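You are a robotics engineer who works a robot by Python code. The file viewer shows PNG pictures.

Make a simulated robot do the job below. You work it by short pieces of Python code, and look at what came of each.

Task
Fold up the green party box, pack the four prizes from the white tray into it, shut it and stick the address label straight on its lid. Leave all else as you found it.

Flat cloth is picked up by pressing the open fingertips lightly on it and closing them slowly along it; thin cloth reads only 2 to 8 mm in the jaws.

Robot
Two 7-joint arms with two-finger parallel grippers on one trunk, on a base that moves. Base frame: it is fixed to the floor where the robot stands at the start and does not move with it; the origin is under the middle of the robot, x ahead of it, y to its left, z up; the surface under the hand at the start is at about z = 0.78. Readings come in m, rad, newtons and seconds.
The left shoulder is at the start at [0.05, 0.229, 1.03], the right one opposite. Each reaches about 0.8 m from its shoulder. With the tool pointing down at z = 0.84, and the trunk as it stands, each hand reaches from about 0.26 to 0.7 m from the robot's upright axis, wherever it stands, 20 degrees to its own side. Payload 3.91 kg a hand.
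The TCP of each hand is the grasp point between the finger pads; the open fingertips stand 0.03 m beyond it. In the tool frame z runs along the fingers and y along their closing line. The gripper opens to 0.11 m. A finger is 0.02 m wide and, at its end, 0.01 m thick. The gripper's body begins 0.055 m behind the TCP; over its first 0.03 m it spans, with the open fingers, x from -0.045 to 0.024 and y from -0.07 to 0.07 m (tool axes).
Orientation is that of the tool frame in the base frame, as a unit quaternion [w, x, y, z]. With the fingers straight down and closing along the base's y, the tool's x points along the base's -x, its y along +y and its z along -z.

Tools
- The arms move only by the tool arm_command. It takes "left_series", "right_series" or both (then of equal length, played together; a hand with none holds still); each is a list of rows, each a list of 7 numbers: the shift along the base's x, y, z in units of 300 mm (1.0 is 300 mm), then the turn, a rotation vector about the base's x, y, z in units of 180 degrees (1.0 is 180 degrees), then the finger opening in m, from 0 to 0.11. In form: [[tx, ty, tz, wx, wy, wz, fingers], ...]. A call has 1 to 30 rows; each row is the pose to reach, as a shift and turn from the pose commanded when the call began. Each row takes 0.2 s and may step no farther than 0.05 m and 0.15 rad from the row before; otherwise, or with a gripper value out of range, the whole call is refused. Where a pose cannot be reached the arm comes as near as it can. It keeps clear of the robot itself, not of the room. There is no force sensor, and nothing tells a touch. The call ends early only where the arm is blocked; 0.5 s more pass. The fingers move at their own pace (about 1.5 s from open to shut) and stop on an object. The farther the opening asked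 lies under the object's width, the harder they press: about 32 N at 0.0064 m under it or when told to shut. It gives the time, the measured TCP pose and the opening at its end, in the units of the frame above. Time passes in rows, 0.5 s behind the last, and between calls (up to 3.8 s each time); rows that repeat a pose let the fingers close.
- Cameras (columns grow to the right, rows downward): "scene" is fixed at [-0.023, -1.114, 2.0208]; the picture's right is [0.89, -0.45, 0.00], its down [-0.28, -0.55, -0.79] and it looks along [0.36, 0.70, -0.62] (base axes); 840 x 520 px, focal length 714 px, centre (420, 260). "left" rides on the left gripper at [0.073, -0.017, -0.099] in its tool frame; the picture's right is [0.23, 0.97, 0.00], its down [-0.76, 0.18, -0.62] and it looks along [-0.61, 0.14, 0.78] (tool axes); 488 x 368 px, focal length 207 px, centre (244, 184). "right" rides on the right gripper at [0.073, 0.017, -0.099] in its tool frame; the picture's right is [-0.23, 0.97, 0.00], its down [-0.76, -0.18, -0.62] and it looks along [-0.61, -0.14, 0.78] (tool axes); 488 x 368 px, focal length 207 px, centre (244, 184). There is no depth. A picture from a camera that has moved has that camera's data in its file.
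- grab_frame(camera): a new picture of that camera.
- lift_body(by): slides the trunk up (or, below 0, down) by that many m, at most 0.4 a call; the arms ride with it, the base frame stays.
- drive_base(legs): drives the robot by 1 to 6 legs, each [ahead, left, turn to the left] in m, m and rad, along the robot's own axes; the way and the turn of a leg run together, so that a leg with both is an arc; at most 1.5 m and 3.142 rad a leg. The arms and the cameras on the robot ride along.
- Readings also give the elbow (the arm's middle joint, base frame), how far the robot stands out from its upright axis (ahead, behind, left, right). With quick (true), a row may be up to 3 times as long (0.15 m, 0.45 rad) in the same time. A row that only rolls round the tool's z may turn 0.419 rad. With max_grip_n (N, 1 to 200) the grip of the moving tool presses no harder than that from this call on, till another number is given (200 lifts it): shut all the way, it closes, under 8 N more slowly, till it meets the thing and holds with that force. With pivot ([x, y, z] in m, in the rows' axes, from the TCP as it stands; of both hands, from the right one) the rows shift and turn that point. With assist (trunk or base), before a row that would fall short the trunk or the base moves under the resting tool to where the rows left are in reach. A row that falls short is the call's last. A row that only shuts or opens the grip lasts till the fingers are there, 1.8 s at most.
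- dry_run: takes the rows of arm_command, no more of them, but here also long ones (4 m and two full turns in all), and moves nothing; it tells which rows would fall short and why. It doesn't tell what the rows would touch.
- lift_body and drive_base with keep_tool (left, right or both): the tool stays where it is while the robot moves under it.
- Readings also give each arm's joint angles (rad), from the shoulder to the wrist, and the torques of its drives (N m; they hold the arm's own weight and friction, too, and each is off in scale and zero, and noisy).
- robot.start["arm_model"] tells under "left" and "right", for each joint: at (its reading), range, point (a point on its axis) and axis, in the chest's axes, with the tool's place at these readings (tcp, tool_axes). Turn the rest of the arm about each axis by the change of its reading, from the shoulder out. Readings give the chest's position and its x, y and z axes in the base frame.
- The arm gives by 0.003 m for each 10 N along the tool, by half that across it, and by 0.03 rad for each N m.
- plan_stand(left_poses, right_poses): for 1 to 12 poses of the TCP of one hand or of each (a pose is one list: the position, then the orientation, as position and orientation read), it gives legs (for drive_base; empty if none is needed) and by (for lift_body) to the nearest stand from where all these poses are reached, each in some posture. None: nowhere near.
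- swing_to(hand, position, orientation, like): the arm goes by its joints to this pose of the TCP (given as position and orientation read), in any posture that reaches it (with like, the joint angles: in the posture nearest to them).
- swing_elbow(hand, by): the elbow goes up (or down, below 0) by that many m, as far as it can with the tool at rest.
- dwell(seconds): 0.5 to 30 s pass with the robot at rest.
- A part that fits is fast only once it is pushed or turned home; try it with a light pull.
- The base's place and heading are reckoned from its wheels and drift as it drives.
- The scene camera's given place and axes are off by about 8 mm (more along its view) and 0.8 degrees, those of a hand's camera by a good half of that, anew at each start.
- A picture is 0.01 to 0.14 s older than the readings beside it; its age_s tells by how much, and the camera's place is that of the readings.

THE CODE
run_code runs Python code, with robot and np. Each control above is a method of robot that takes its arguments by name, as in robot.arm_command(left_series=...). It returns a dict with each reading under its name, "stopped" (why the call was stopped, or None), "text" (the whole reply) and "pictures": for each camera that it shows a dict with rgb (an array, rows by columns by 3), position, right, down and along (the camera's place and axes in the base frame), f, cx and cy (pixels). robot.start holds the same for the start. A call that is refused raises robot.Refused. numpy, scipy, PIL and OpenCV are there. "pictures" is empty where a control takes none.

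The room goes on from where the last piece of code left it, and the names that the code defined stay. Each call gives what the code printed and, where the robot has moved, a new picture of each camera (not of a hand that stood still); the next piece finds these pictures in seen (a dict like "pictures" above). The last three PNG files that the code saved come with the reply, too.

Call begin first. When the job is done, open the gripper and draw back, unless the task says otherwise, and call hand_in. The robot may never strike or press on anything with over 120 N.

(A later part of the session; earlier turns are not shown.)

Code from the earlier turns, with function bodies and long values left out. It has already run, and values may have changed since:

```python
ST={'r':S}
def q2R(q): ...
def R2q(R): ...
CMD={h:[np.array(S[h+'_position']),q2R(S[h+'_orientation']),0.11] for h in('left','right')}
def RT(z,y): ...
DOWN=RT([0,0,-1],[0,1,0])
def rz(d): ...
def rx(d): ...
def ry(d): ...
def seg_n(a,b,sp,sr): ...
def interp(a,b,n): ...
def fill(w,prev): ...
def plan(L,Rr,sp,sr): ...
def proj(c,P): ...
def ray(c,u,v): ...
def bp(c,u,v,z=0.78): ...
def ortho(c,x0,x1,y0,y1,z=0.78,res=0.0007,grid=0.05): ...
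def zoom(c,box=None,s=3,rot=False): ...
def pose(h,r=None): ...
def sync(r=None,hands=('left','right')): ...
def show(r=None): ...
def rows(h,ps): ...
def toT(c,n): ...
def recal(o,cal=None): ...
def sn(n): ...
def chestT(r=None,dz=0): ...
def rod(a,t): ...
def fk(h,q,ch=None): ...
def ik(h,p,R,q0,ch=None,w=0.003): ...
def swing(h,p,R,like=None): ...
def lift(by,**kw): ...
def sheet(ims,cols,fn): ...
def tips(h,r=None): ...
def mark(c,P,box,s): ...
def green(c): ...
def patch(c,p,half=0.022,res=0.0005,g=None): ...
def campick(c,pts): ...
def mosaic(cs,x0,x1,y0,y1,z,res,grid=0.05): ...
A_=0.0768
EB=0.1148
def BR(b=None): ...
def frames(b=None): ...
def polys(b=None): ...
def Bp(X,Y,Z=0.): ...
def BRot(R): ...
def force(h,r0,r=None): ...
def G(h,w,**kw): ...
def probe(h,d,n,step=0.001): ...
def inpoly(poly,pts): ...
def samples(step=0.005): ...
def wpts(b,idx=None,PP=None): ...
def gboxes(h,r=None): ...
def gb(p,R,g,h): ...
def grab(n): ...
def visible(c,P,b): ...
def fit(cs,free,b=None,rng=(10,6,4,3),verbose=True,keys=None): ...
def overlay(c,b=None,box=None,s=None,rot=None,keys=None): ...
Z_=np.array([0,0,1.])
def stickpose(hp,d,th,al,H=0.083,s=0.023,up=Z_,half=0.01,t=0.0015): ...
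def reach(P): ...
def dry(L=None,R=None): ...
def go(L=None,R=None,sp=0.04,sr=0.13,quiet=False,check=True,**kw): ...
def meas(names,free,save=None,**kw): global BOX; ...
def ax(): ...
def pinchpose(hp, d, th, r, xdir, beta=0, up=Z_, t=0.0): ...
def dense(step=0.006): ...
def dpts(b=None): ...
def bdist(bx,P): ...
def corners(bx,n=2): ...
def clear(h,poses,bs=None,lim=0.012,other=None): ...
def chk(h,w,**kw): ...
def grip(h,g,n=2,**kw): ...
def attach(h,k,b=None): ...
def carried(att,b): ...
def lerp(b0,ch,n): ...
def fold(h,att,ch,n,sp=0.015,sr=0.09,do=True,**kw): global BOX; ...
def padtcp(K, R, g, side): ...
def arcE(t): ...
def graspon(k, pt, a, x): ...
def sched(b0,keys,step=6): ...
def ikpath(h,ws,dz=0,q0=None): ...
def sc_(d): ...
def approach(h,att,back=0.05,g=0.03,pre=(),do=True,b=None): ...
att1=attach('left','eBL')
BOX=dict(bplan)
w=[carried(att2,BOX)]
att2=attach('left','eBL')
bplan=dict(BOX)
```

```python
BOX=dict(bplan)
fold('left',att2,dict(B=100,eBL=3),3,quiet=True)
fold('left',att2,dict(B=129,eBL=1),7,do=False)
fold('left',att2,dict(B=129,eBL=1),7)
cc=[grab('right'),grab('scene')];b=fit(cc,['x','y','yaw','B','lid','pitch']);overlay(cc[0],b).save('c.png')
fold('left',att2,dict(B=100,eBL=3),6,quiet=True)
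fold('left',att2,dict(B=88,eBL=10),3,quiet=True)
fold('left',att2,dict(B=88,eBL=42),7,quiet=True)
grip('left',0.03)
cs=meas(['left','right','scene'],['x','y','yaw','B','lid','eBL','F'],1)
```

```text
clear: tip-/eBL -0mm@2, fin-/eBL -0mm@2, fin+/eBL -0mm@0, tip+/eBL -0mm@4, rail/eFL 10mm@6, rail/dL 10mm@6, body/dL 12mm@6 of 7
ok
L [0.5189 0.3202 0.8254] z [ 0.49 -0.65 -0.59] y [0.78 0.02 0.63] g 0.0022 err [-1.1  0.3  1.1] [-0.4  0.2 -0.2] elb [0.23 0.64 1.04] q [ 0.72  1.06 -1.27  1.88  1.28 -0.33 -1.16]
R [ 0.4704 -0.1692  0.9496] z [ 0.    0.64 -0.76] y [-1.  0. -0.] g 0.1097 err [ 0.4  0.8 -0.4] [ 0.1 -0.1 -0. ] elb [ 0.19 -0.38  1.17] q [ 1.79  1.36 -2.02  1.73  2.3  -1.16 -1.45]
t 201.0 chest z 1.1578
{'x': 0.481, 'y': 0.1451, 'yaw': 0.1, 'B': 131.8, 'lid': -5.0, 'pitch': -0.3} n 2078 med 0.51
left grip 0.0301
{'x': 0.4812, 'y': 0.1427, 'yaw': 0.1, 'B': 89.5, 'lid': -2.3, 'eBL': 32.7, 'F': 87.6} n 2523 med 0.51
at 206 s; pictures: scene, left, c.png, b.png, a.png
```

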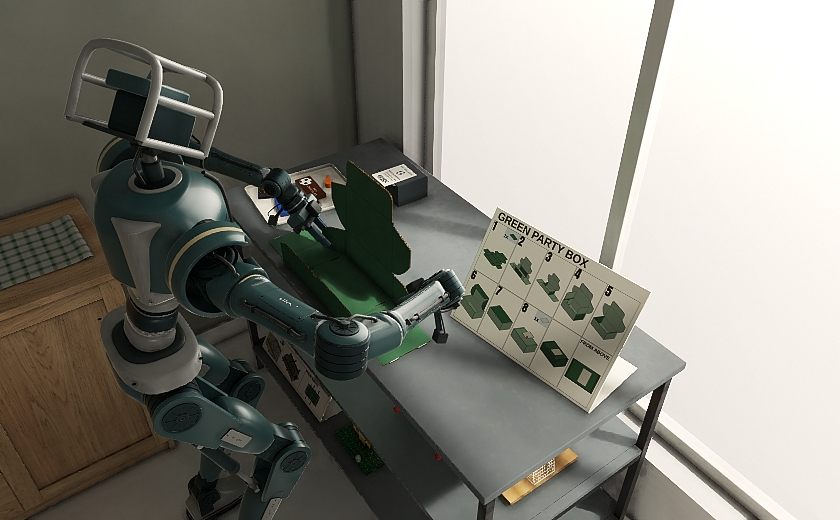

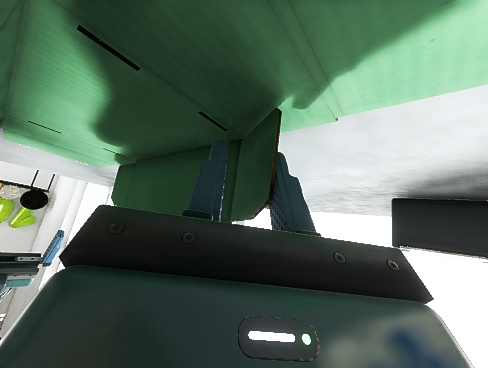

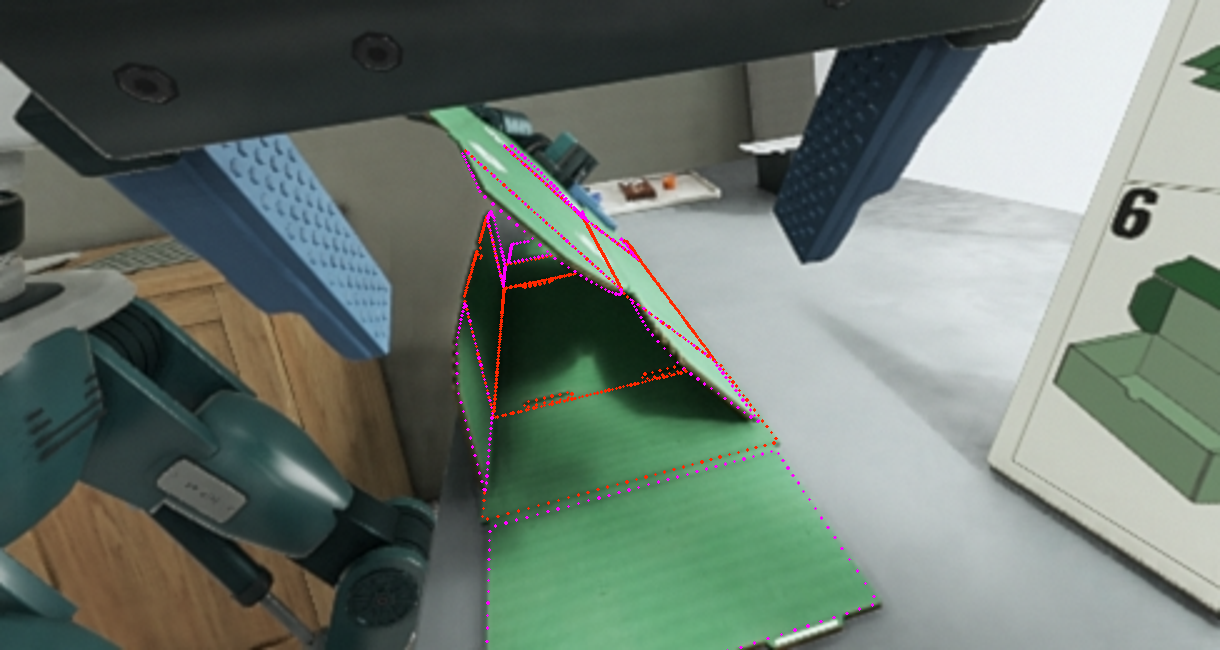

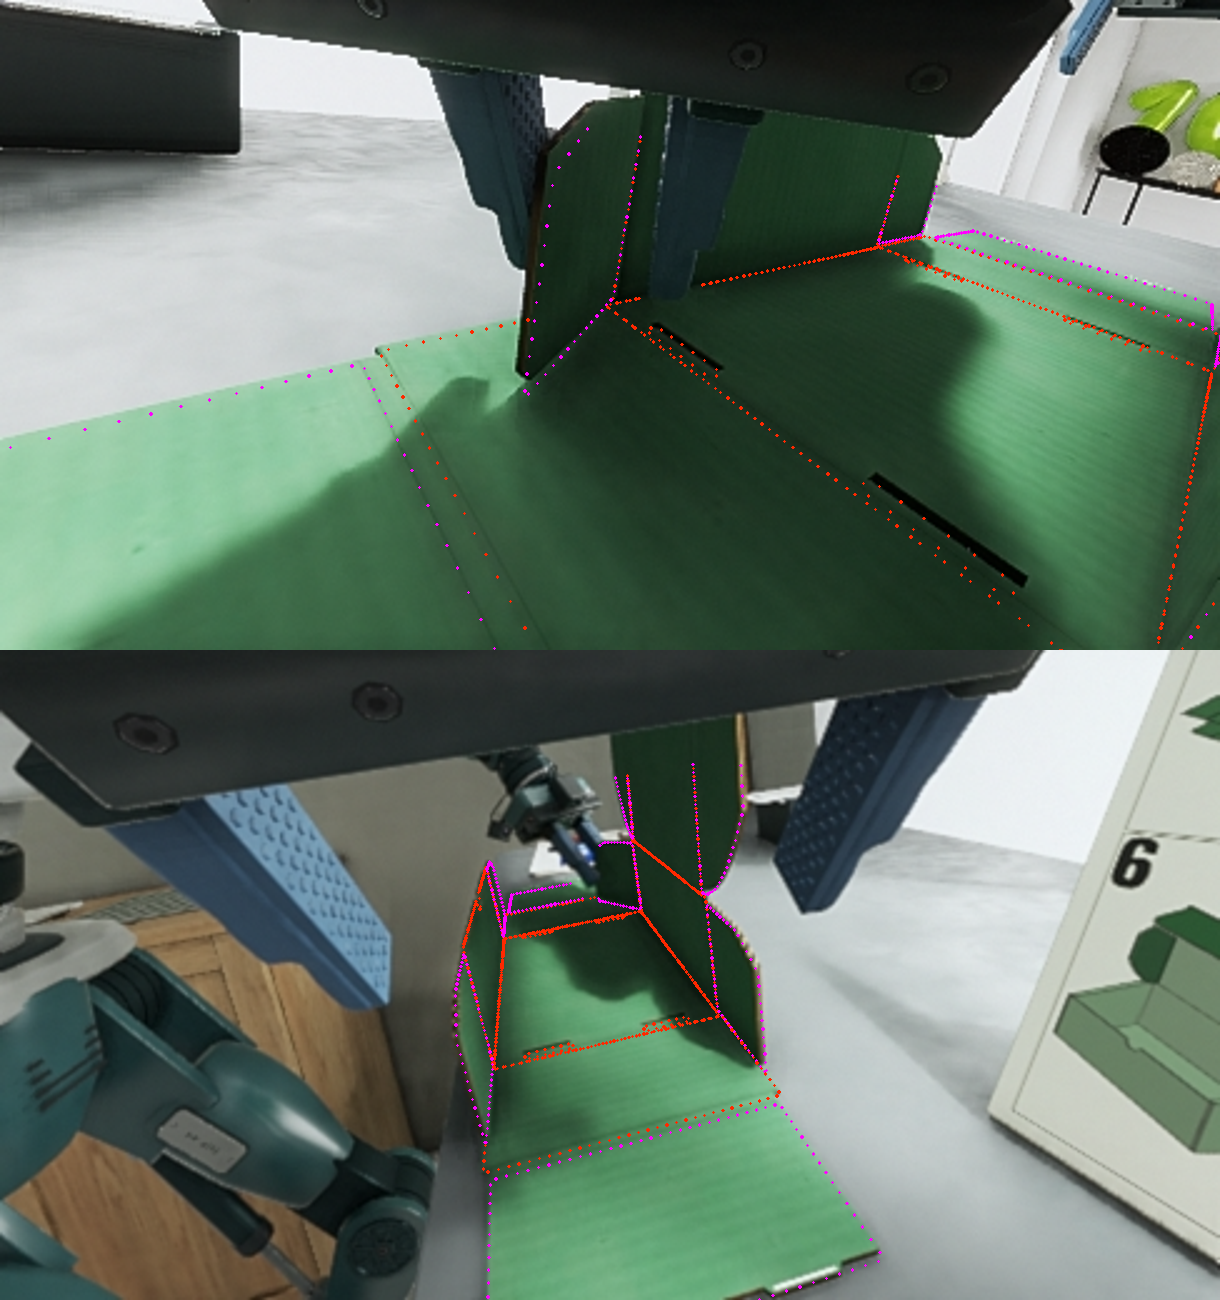

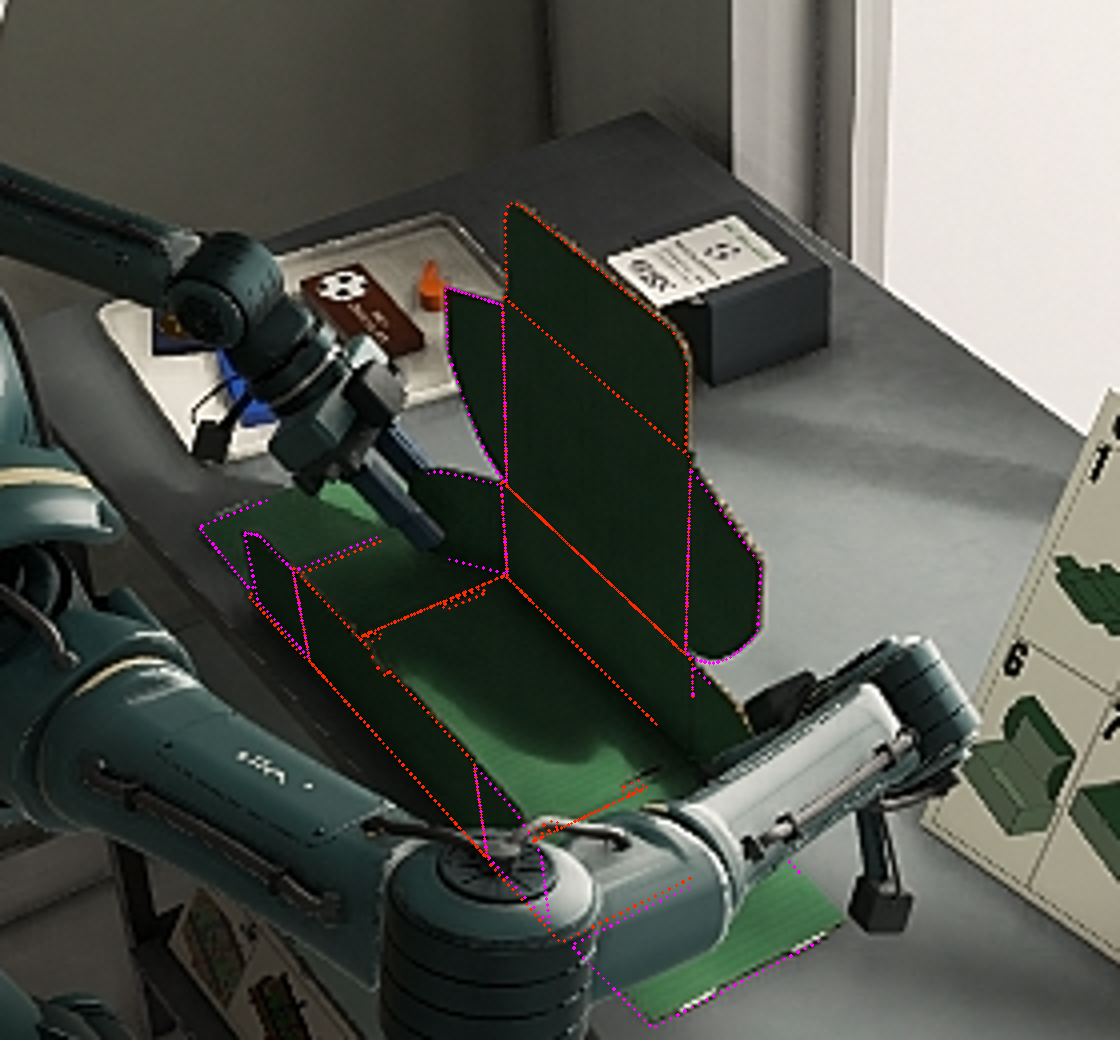

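```python
def pushpose(k,pt,R,b,g=0.0,side=0,extra=0.0):
    # shut fingers (side 0) or one finger (side +-1) just touching the outer face of panel k at flat point pt
    M,t=frames(b)[k];P=M@np.array([*pt,0.])+t;n=-M[:,2];Rm=R.as_matrix()
    hy=0.01 if side==0 else 0.005
    h=0.01*abs(n@Rm[:,0])+hy*abs(n@Rm[:,1])
    c=P+n*(0.0015+h-extra)
    return c-Rm@np.array([0,side*(g/2+0.005),0.030])
def lean(s,el,az):
    # tool whose body lies toward side s (left +1), el above level, az turned toward the robot; camera toward the robot
    el,az=np.radians([el,az]);a=np.array([-np.cos(el)*np.sin(az),s*np.cos(el)*np.cos(az),np.sin(el)]);x=np.array([-np.cos(az),-s*np.sin(az),0])
    return BRot(RT(-a,np.cross(-a,x)))
def earplan(k,f0,f1,step=6):
    s=1 if k[2]=='L' else -1;t=1 if k[1]=='B' else -1
    fs=np.linspace(f0,f1,int(np.ceil(abs(f1-f0)/step))+1);bs=[{**BOX,k:f} for f in fs]
    ws=[]
    for f,b in zip(fs,bs):
        R=lean(s,38,np.clip(f-8,-8,22)) if t>0 else lean(s,55,np.clip(10-f,-5,10))
        ws.append((pushpose(k,(t*(A_+0.042),s*(EB+0.056)),R,b),R,0.0))
    return ws,bs
BOX.update(B=88.5,lid=-1,F=88)
a=-CMD['left'][1].apply([0,0,1])
go(L=[(CMD['left'][0]+a*0.065,)],sp=0.015,quiet=True)
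cs=meas(['left','right','scene'],['x','y','yaw','eBL'])
hold=[Bp(-0.01,-0.045,0.028),BRot(DOWN),0.07]
for k,f0 in(('eBL',BOX['eBL']),('eFL',0)):
    ws,bs=earplan(k,f0,126);clear('left',ws,bs,lim=0.02,other=hold);ikpath('left',ws)
w=[(Bp(-0.02,-0.2,0.17),BRot(DOWN),0.07),(Bp(-0.01,-0.045,0.15),),(Bp(-0.01,-0.045,0.04),)]
if not chk('right',w):
    go(R=w,sp=0.03,quiet=True);go(R=[(Bp(-0.01,-0.045,0.026),)],sp=0.005)
```

```text
{'x': 0.4768, 'y': 0.1415, 'yaw': 2.5, 'eBL': 19.8} n 2731 med 0.53
clear: tip-/eBL 2mm@5, tip+/eBL 3mm@1, fin-/eBL 6mm@0, fin+/eBL 10mm@0, rail/dL 17mm@0 of 19
dz 0 max err 0.0000@0 q min [ 0.69  0.94 -1.19  1.63  1.29 -0.81  0.42] max [ 0.73  1.09 -1.06  1.97  1.94 -0.51  1.21]
clear: tip-/eFL 1mm@19, tip+/eFL 3mm@2, fin-/eFL 5mm@0, fin+/eFL 6mm@0 of 22
dz 0 max err 0.0000@0 q min [ 0.76  0.87 -1.31  1.94  1.32 -1.01  0.68] max [ 0.93  1.27 -1.27  2.28  1.62 -0.77  1.12]
clear: tip+/base 9mm@43, tip-/base 9mm@43, tip+/table 9mm@43, tip-/table 9mm@43 of 44
ok
L [0.4899 0.3367 0.8889] z [ 0.41 -0.47 -0.78] y [ 0.74  0.67 -0.02] g 0.03 err [-0.4  1.7 -0.8] [ 0.2 -0.1  0. ] elb [0.22 0.66 1.08] q [ 0.92  1.16 -1.28  2.12  1.13 -0.78  0.15]
R [0.4688 0.0964 0.8131] z [ 0. -0. -1.] y [-0.04  1.   -0.  ] g 0.0696 err [0.1 0.3 5.6] [-0.  -0.1 -0. ] elb [ 0.41 -0.15  1.16] q [ 1.61  0.28 -2.16  1.7   1.53 -1.    1.37]
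t 214.4 chest z 1.1635
at 214 s; pictures: scene, right, left
```

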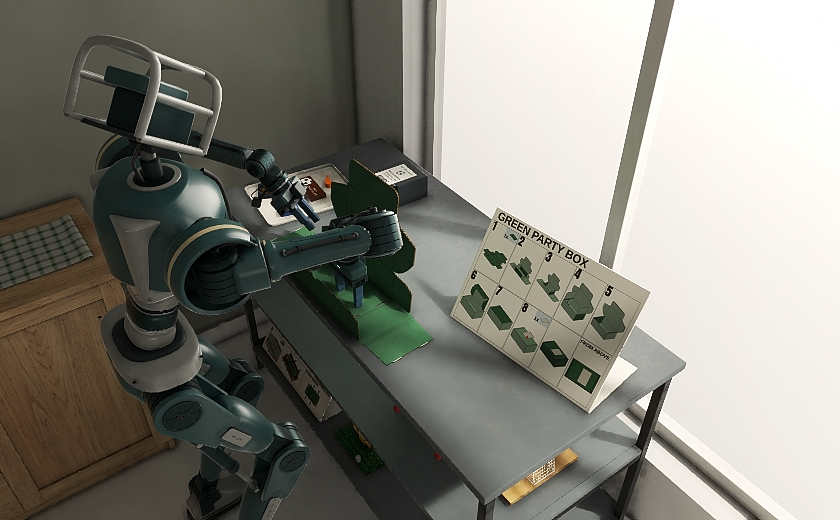

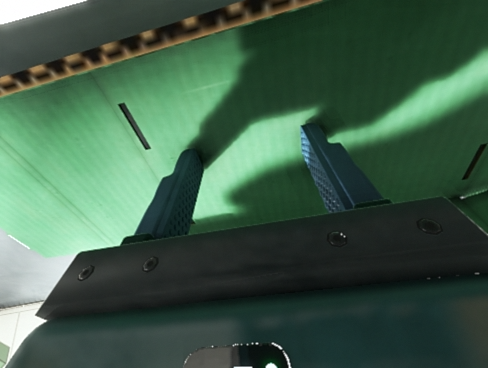

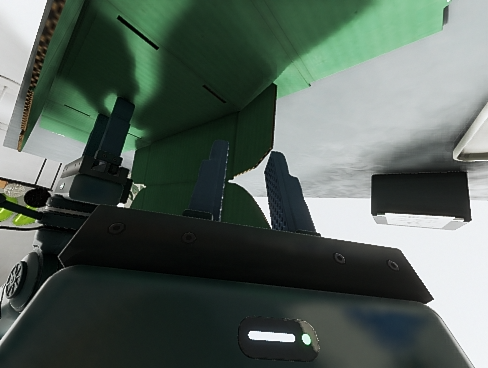

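```python
cs=meas(['left','right','scene'],['x','y','yaw','eBL'])
def doear(k,f1=126,f0=None):
    global BOX
    s=1 if k[2]=='L' else -1;t=1 if k[1]=='B' else -1;h='left' if s>0 else 'right';eX,eY=ax()
    ws,bs=earplan(k,BOX[k]-10,f1);p,R,_=ws[0]
    w=[(p+eY*s*0.06+Z_*0.05+eX*t*0.005,R,0.0),(p+eY*s*0.035+eX*t*0.005,),(p,)]
    if t<0: w=[(Bp(-0.04,s*0.22,0.16),R,0.0),(p+Z_*0.075,),(p,)]
    if chk(h,w): return
    G(h,w,sp=0.025,quiet=True)
    G(h,ws,sp=0.012,sr=0.1)
    c=[grab(h),grab('right' if s>0 else 'left')];b=fit(c,[k,'x','y','yaw'],bs[-1]);overlay(c[0],b).save('c.png')
    wb,bb=earplan(k,f1,68,12);G(h,wb,sp=0.02,quiet=True)
    BOX[k]=86
doear('eBL')
cs=meas(['left','right','scene'],['x','y','yaw','eBL','B'],1)
```

```text
{'x': 0.4761, 'y': 0.1415, 'yaw': 2.5, 'eBL': 19.8} n 1699 med 0.51
clear: tip-/eBL 10mm@21 of 22
ok
L [0.4889 0.2559 0.8431] z [ 0.33 -0.72 -0.61] y [-0.25  0.56 -0.79] g 0.0001 err [-0.4  2.  -0.2] [ 0.  -0.2 -0.2] elb [0.25 0.63 1.05] q [ 0.88  0.97 -1.42  1.93  1.33 -0.43  1.23]
R [0.4689 0.0964 0.8131] z [ 0. -0. -1.] y [-0.04  1.   -0.  ] g 0.0696 err [0.2 0.3 5.6] [-0.  -0.1 -0. ] elb [ 0.41 -0.15  1.16] q [ 1.61  0.28 -2.16  1.7   1.53 -1.    1.37]
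t 223.5 chest z 1.1641
{'eBL': 124.5, 'x': 0.4758, 'y': 0.1447, 'yaw': 2.4} n 444 med 0.79
{'x': 0.476, 'y': 0.1449, 'yaw': 2.3, 'eBL': 83.0, 'B': 84.8} n 1423 med 0.5
at 226 s; pictures: scene, left, c.png, b.png, a.png
```

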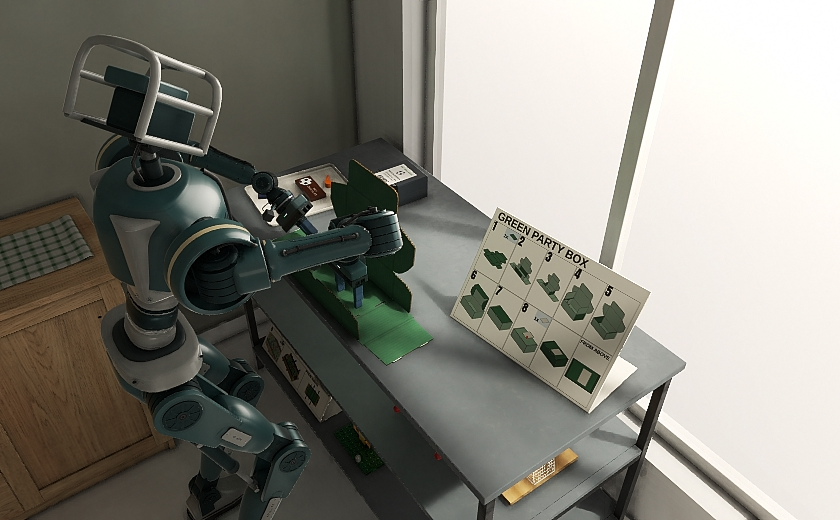

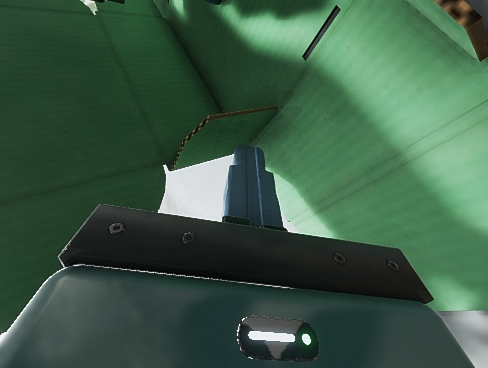

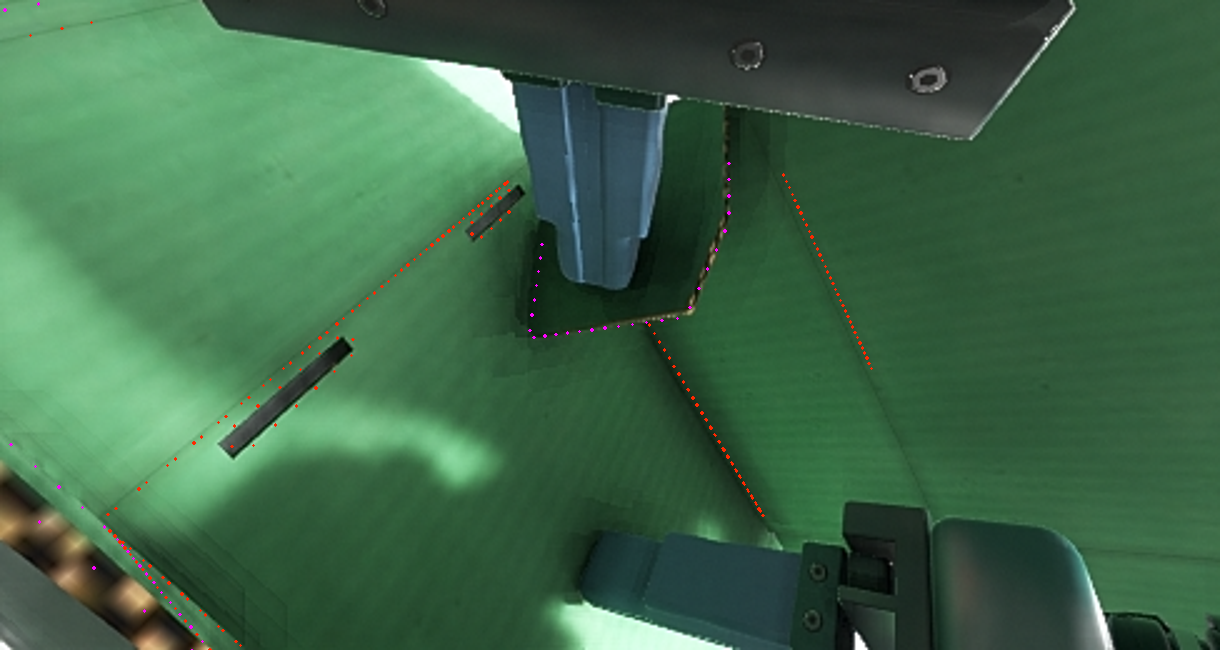

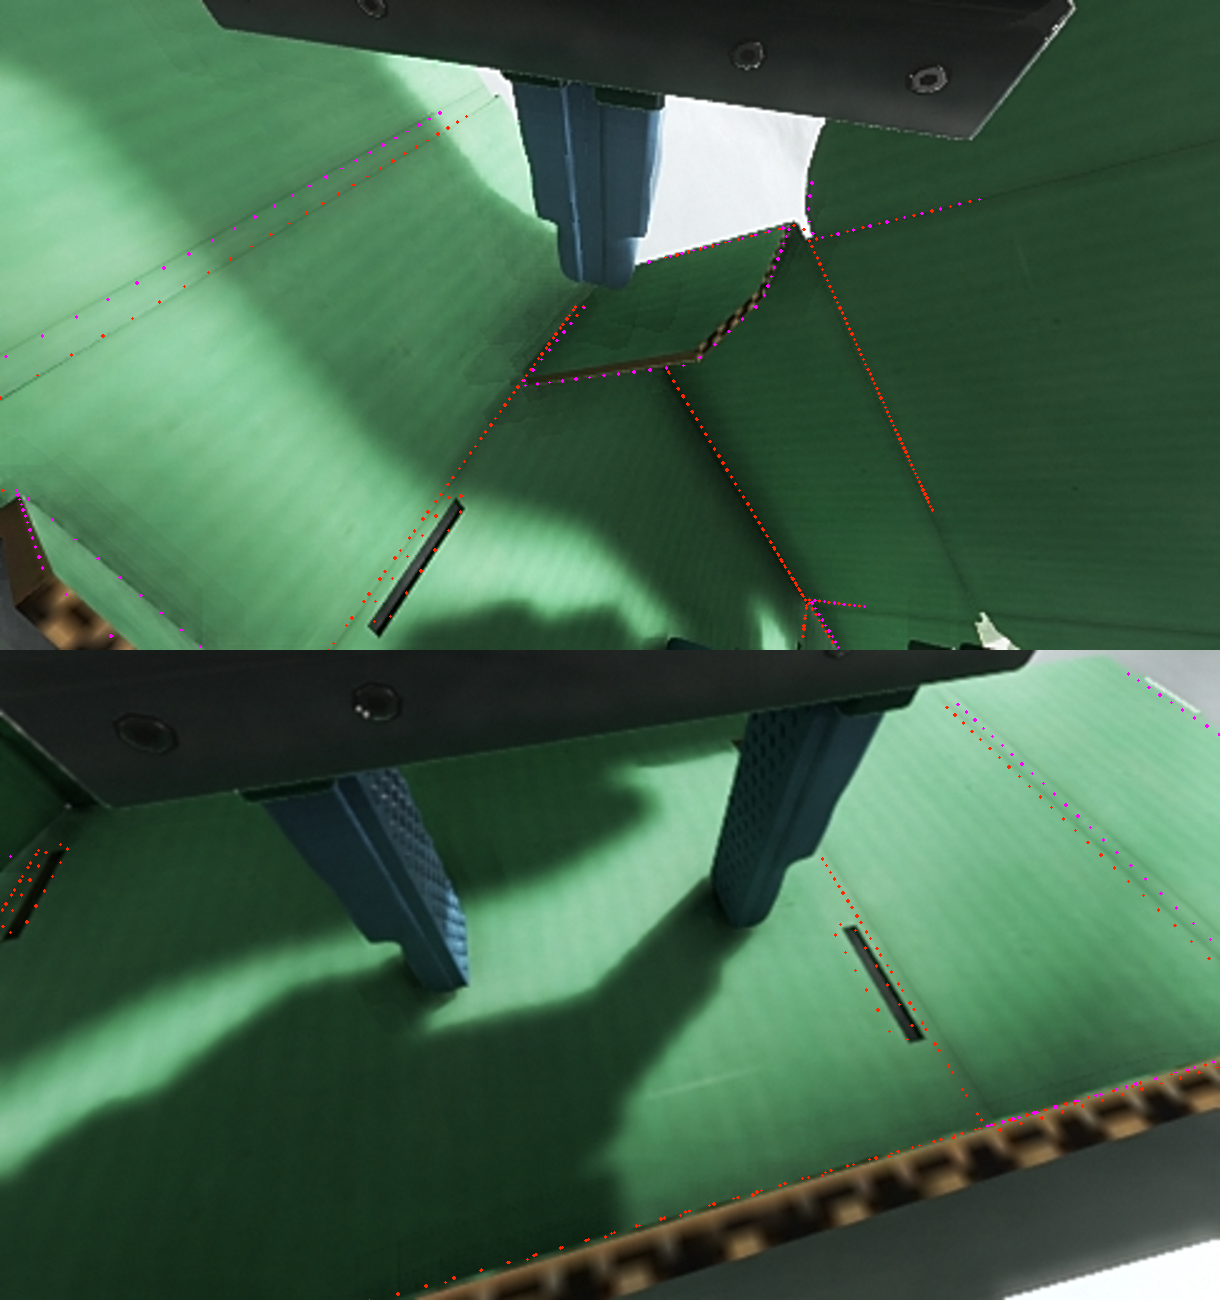

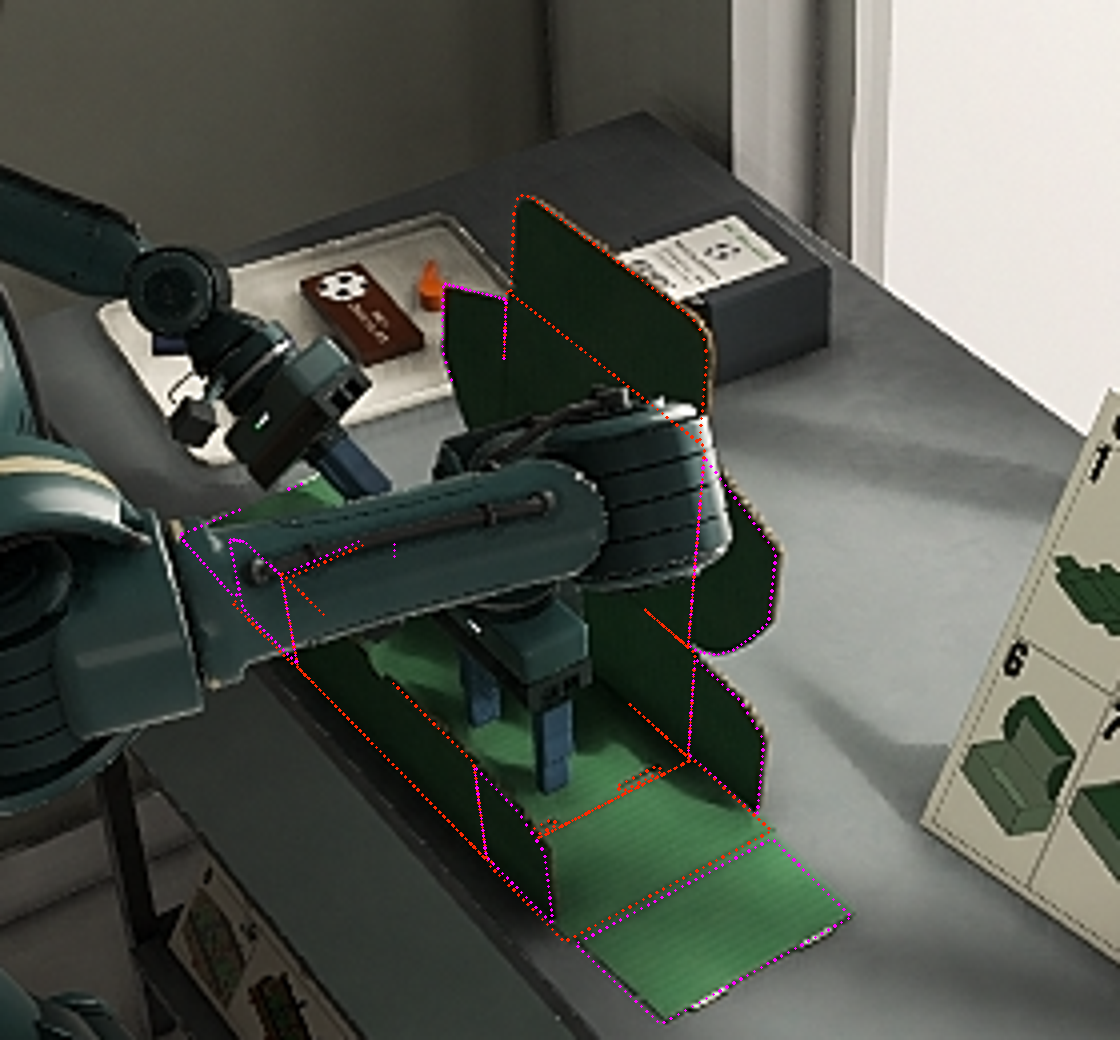

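```python
go(L=[(CMD['left'][0]+[-0.005,0.04,0.04],)],quiet=True)
BOX['y']=0.1435
doear('eFL',127)
cs=meas(['left','right','scene'],['x','y','yaw','eFL','eBL','B','F'],1)
```

```text
clear: tip-/eFL 9mm@21, tip+/eFL 11mm@21, fin-/eFL 11mm@24 of 25
ok
L [0.448  0.2535 0.8506] z [-0.03 -0.57 -0.82] y [ 0.04  0.82 -0.57] g 0.0001 err [0.2 1.9 0.7] [ 0.  -0.1 -0. ] elb [0.29 0.61 1.06] q [ 1.05  0.89 -1.44  1.94  1.56 -0.93  0.85]
R [0.4696 0.0967 0.814 ] z [ 0.    0.01 -1.  ] y [-0.04  1.    0.01] g 0.0691 err [0.8 0.6 6.5] [ 0.4 -0.3 -0.4] elb [ 0.41 -0.15  1.17] q [ 1.62  0.29 -2.15  1.71  1.54 -1.    1.38]
t 234.9 chest z 1.1617
{'eFL': 133.2, 'x': 0.4931, 'y': 0.1329, 'yaw': -11.1} n 351 med 0.5
{'x': 0.4794, 'y': 0.1388, 'yaw': -1.1, 'eFL': 80.8, 'eBL': 83.0, 'B': 85.9, 'F': 87.6} n 854 med 0.97
at 237 s; pictures: scene, left, c.png, b.png, a.png
```

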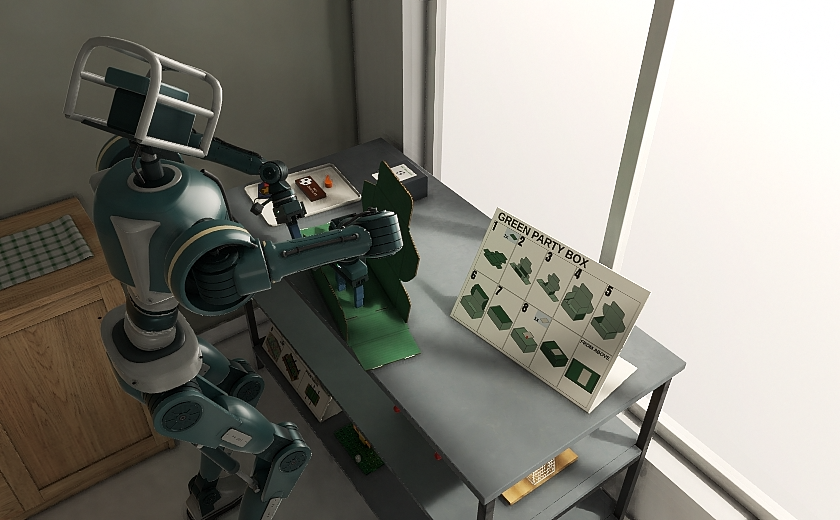

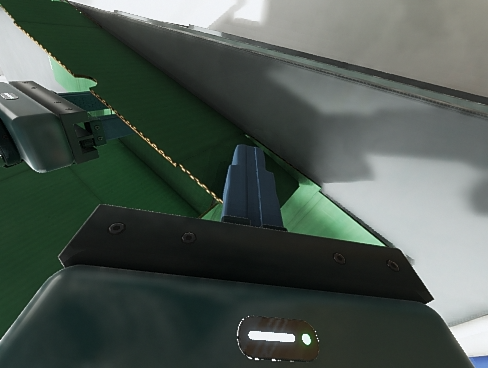

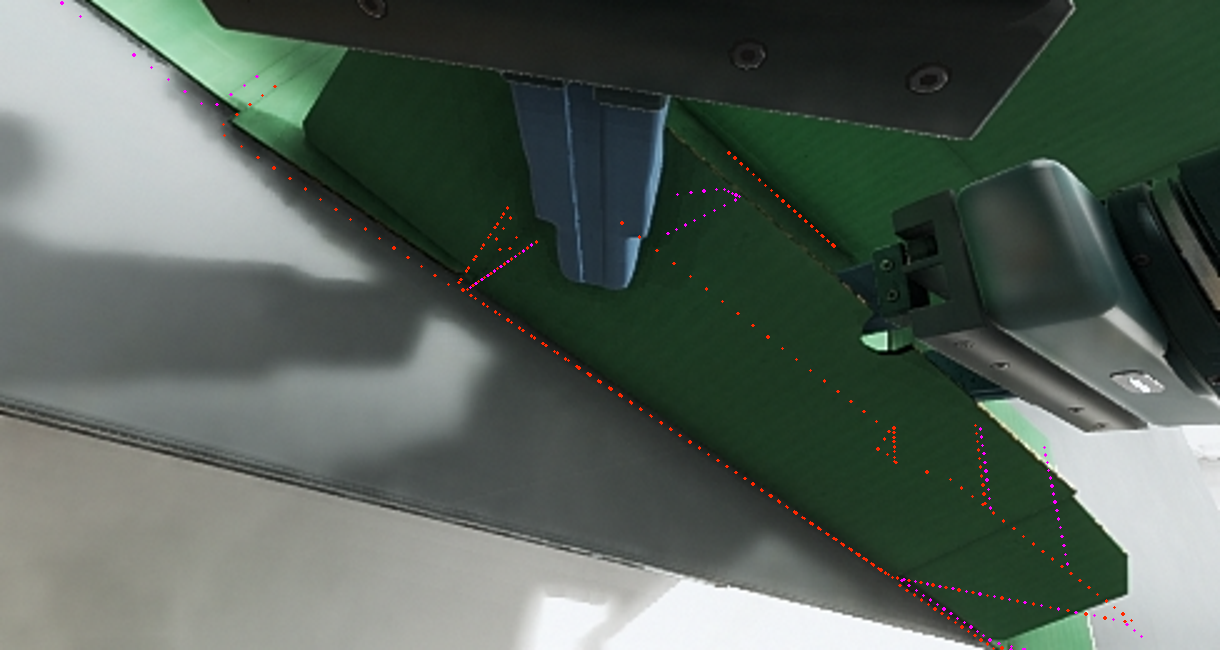

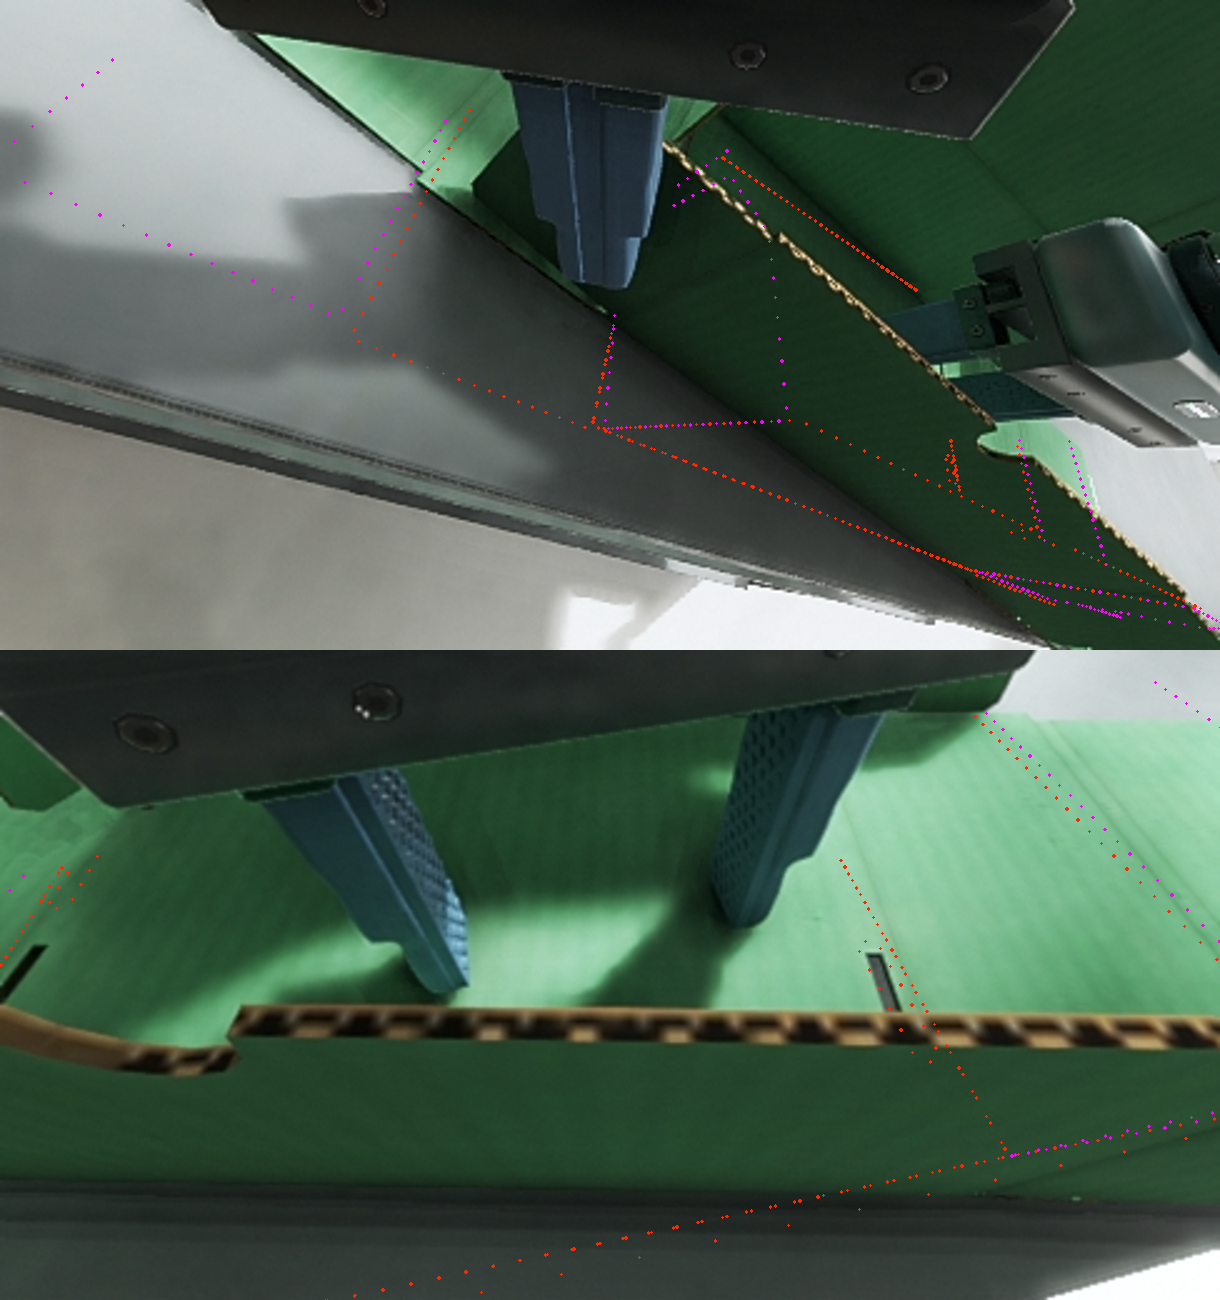

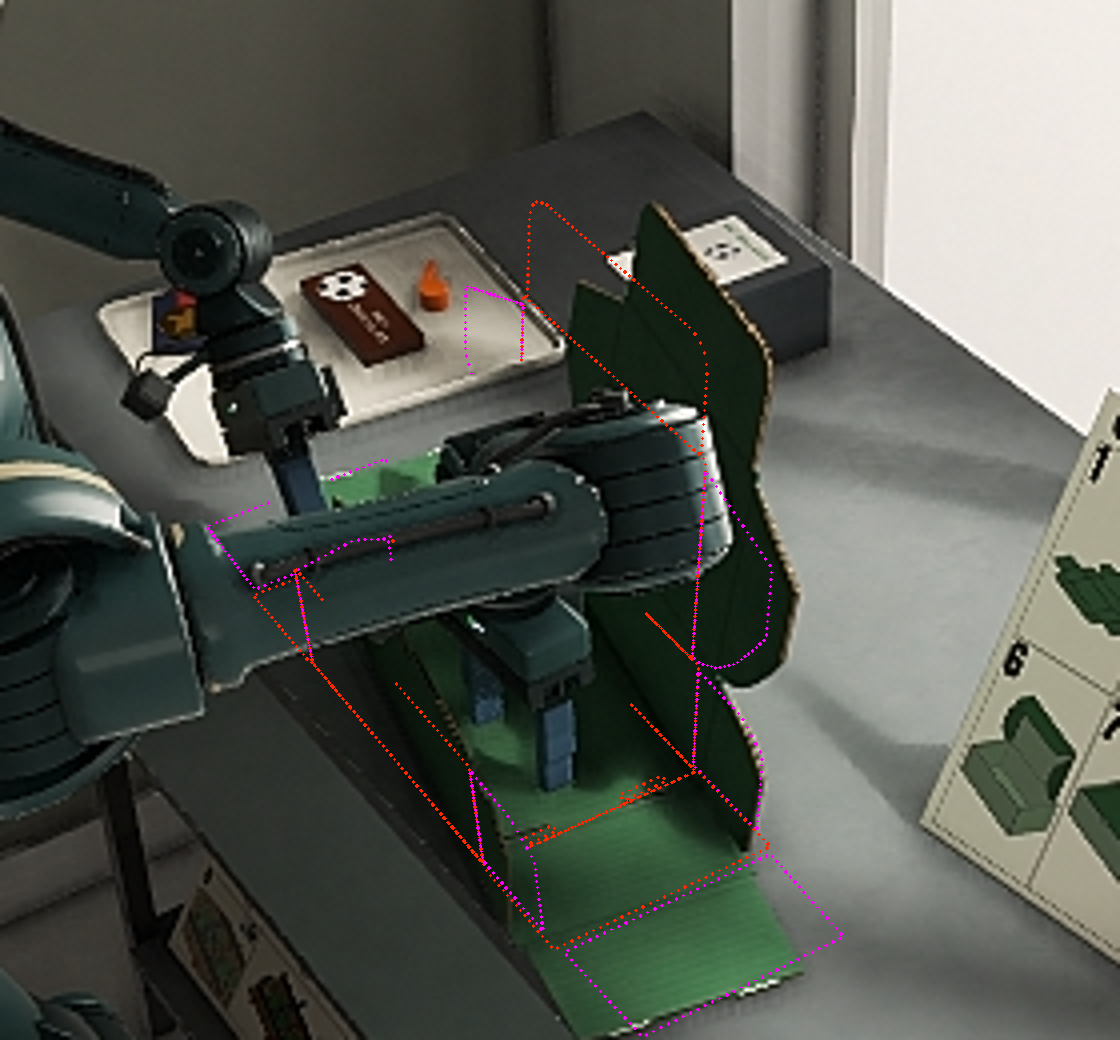

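```python
cbad=cs
go(L=[(CMD['left'][0]+[-0.03,0.02,0.02],),(CMD['left'][0]+[-0.04,0.05,0.09],None,0.11),([0.44,0.35,0.96],rz(-60)*ry(-20)*DOWN)],sp=0.02)
BOX.update(x=0.493,y=0.135,yaw=-14,eFL=5,F=90,B=85)
cs=[grab(n) for n in('left','right','scene')]
BOX=fit(cs,['x','y','yaw'],rng=(16,10,6),keys=['base','sL','sR','iL','iR','B','lid','tuck'])
BOX=fit(cs,['x','y','yaw','eFL','eBL','B','F'])
sheet([overlay(c) for c in cs[:2]],1,'b.png');overlay(cs[2]).save('a.png')
b=fit(cbad,['F','eFL','x','y','yaw'],{**BOX,'F':100,'eFL':10})
```

```text
L [0.4392 0.3509 0.9592] z [ 0.17 -0.3  -0.94] y [0.87 0.5  0.  ] g 0.1098 err [-0.8  0.9 -0.8] [-0.3 -0.2 -0.1] elb [0.24 0.66 1.12] q [ 1.22  1.17 -1.3   2.24  1.44 -1.26  0.  ]
R [0.4695 0.0958 0.8129] z [ 0. -0. -1.] y [-0.04  1.   -0.  ] g 0.0694 err [ 0.7 -0.3  5.4] [-0.  -0.2 -0.3] elb [ 0.41 -0.15  1.16] q [ 1.61  0.28 -2.16  1.69  1.53 -0.99  1.38]
t 240.3 chest z 1.1674
{'x': 0.4949, 'y': 0.1333, 'yaw': -11.9} n 968 med 0.85
{'x': 0.4942, 'y': 0.1331, 'yaw': -11.8, 'eFL': 6.4, 'eBL': 80.2, 'B': 80.3, 'F': 91.9} n 1594 med 0.49
{'F': 93.9, 'eFL': 6.8, 'x': 0.4938, 'y': 0.1321, 'yaw': -11.7} n 1433 med 0.5
at 240 s; pictures: scene, left, b.png, a.png
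```

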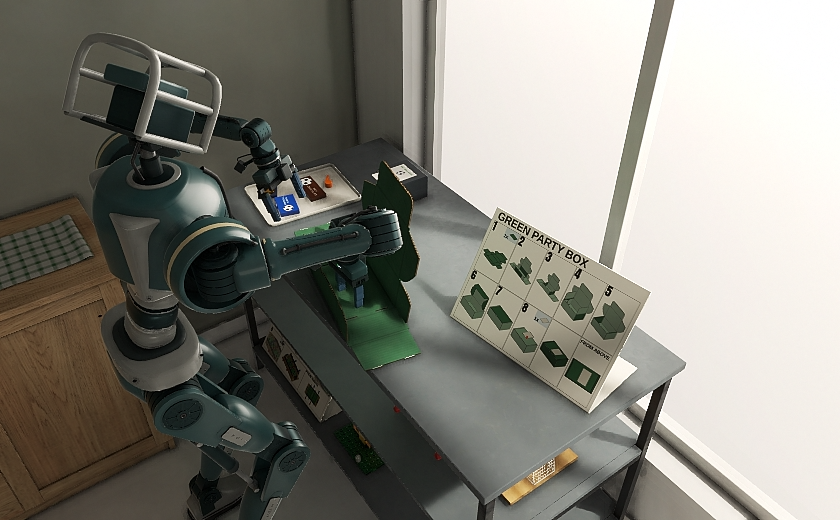

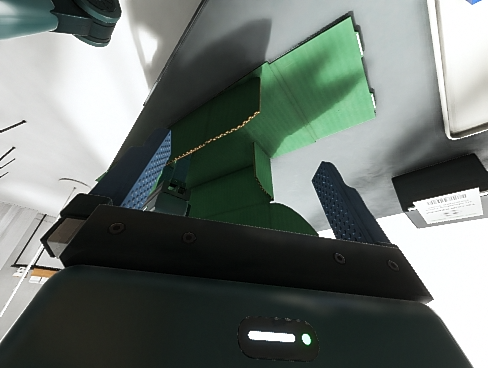

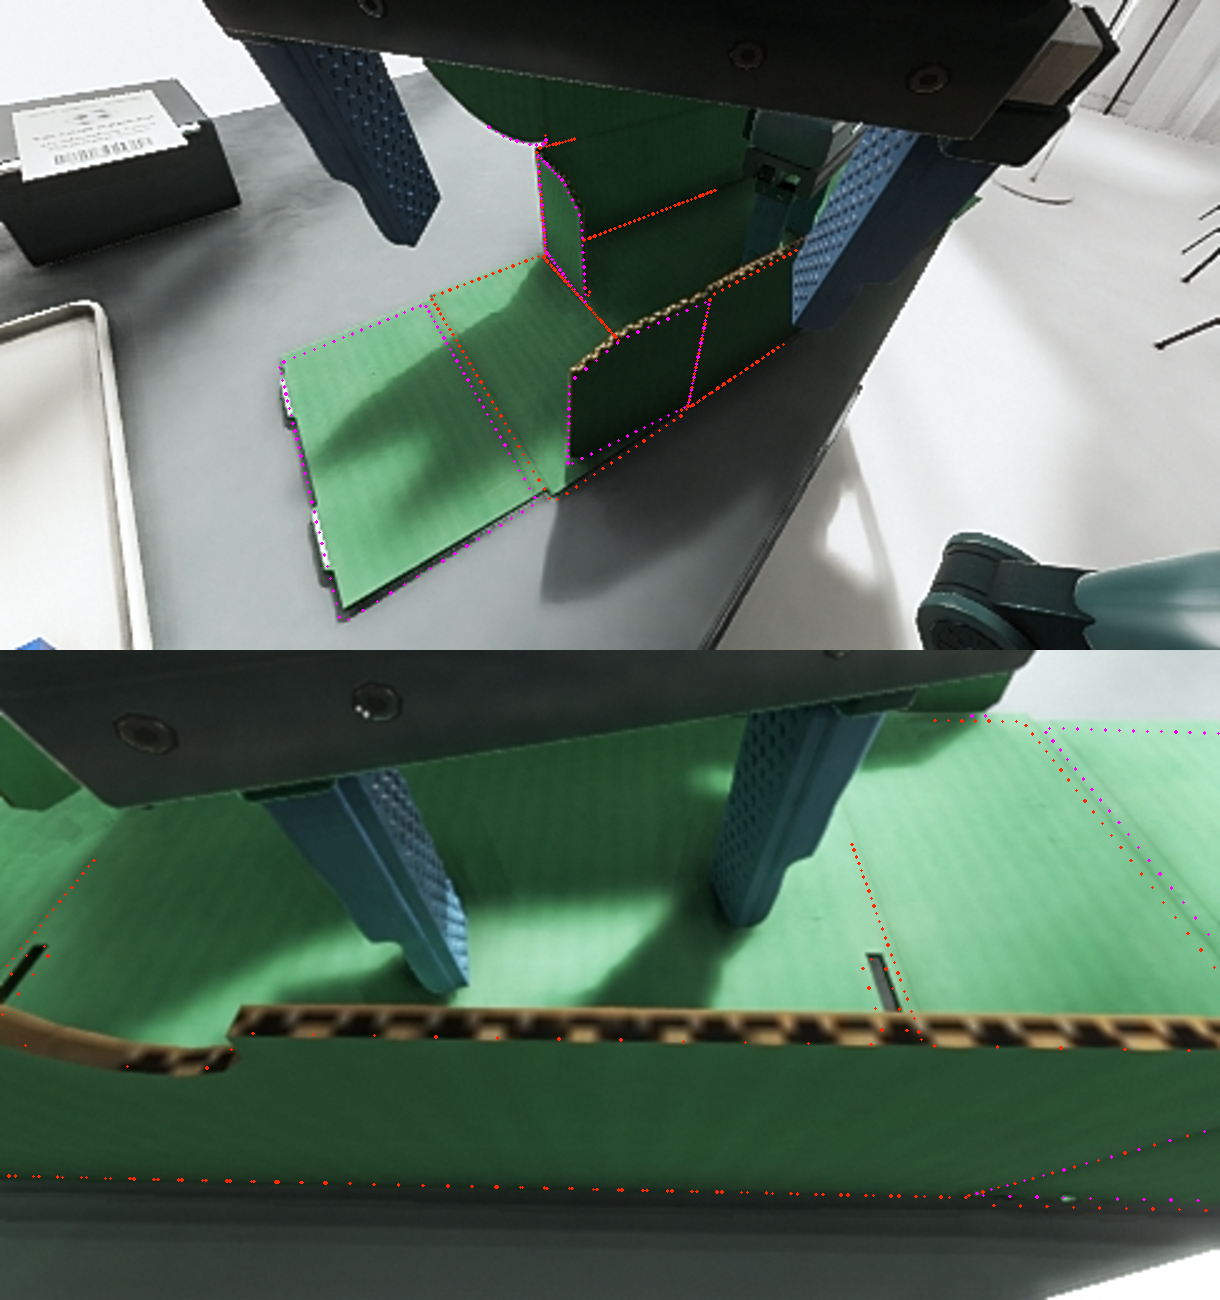

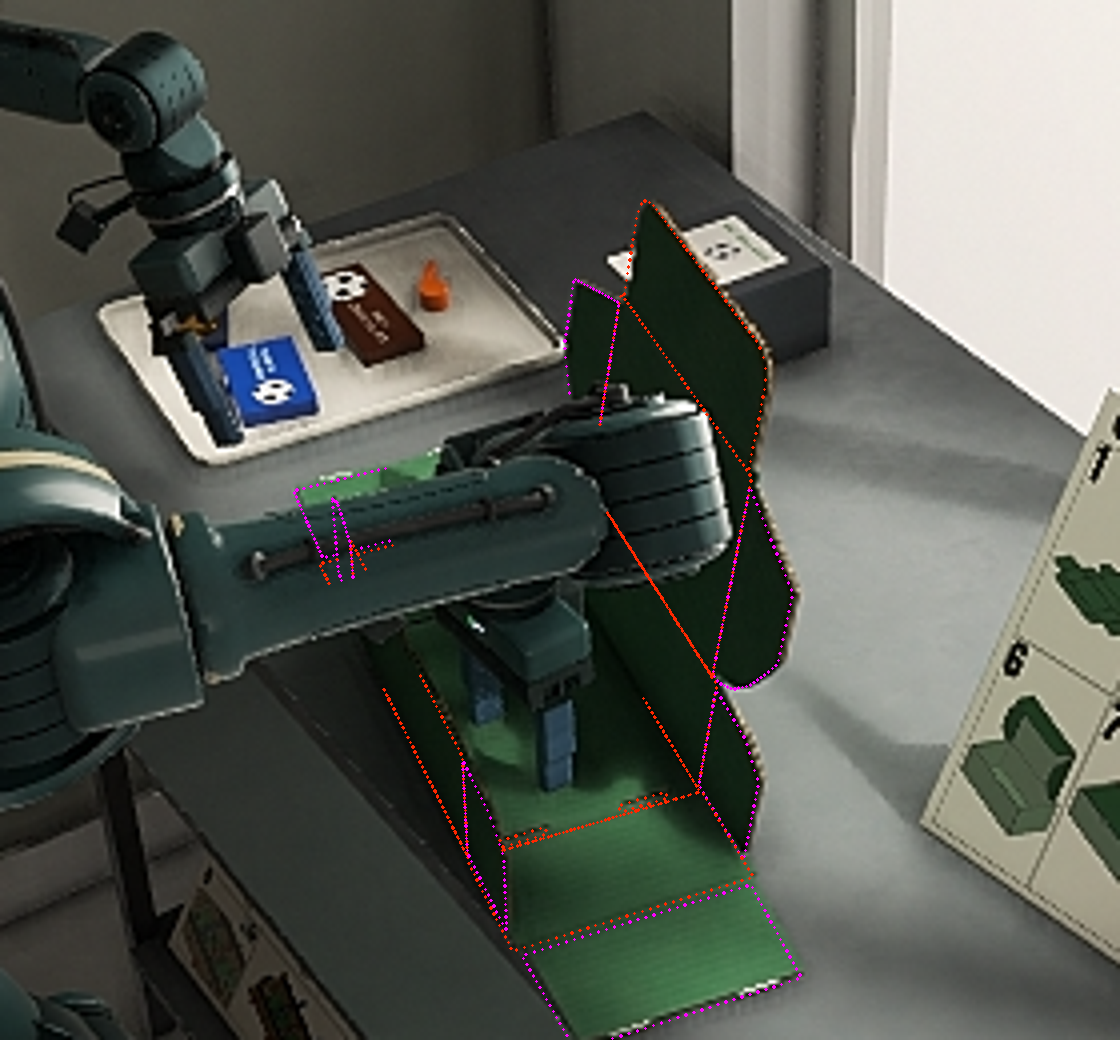

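```python
for i in range(2):
    ST['r']=robot.dwell(seconds=8)
    cs=[grab(n) for n in('left','right','scene')]
    b=fit(cs,['x','y','yaw','eFL','eBL','B','F','lid','sL','iL'])
sheet([zoom(cs[0],(150,0,400,240),5,True)],1,'b.png')
```

```text
{'x': 0.4939, 'y': 0.1327, 'yaw': -11.6, 'eFL': 7.8, 'eBL': 80.1, 'B': 78.2, 'F': 91.9, 'lid': 2.0, 'sL': 3.1, 'iL': -2.5} n 1603 med 0.49
{'x': 0.4938, 'y': 0.1327, 'yaw': -11.7, 'eFL': 8.1, 'eBL': 80.1, 'B': 77.8, 'F': 91.9, 'lid': 2.5, 'sL': 2.9, 'iL': -2.1} n 1583 med 0.48
at 256 s; pictures: scene, b.png
```

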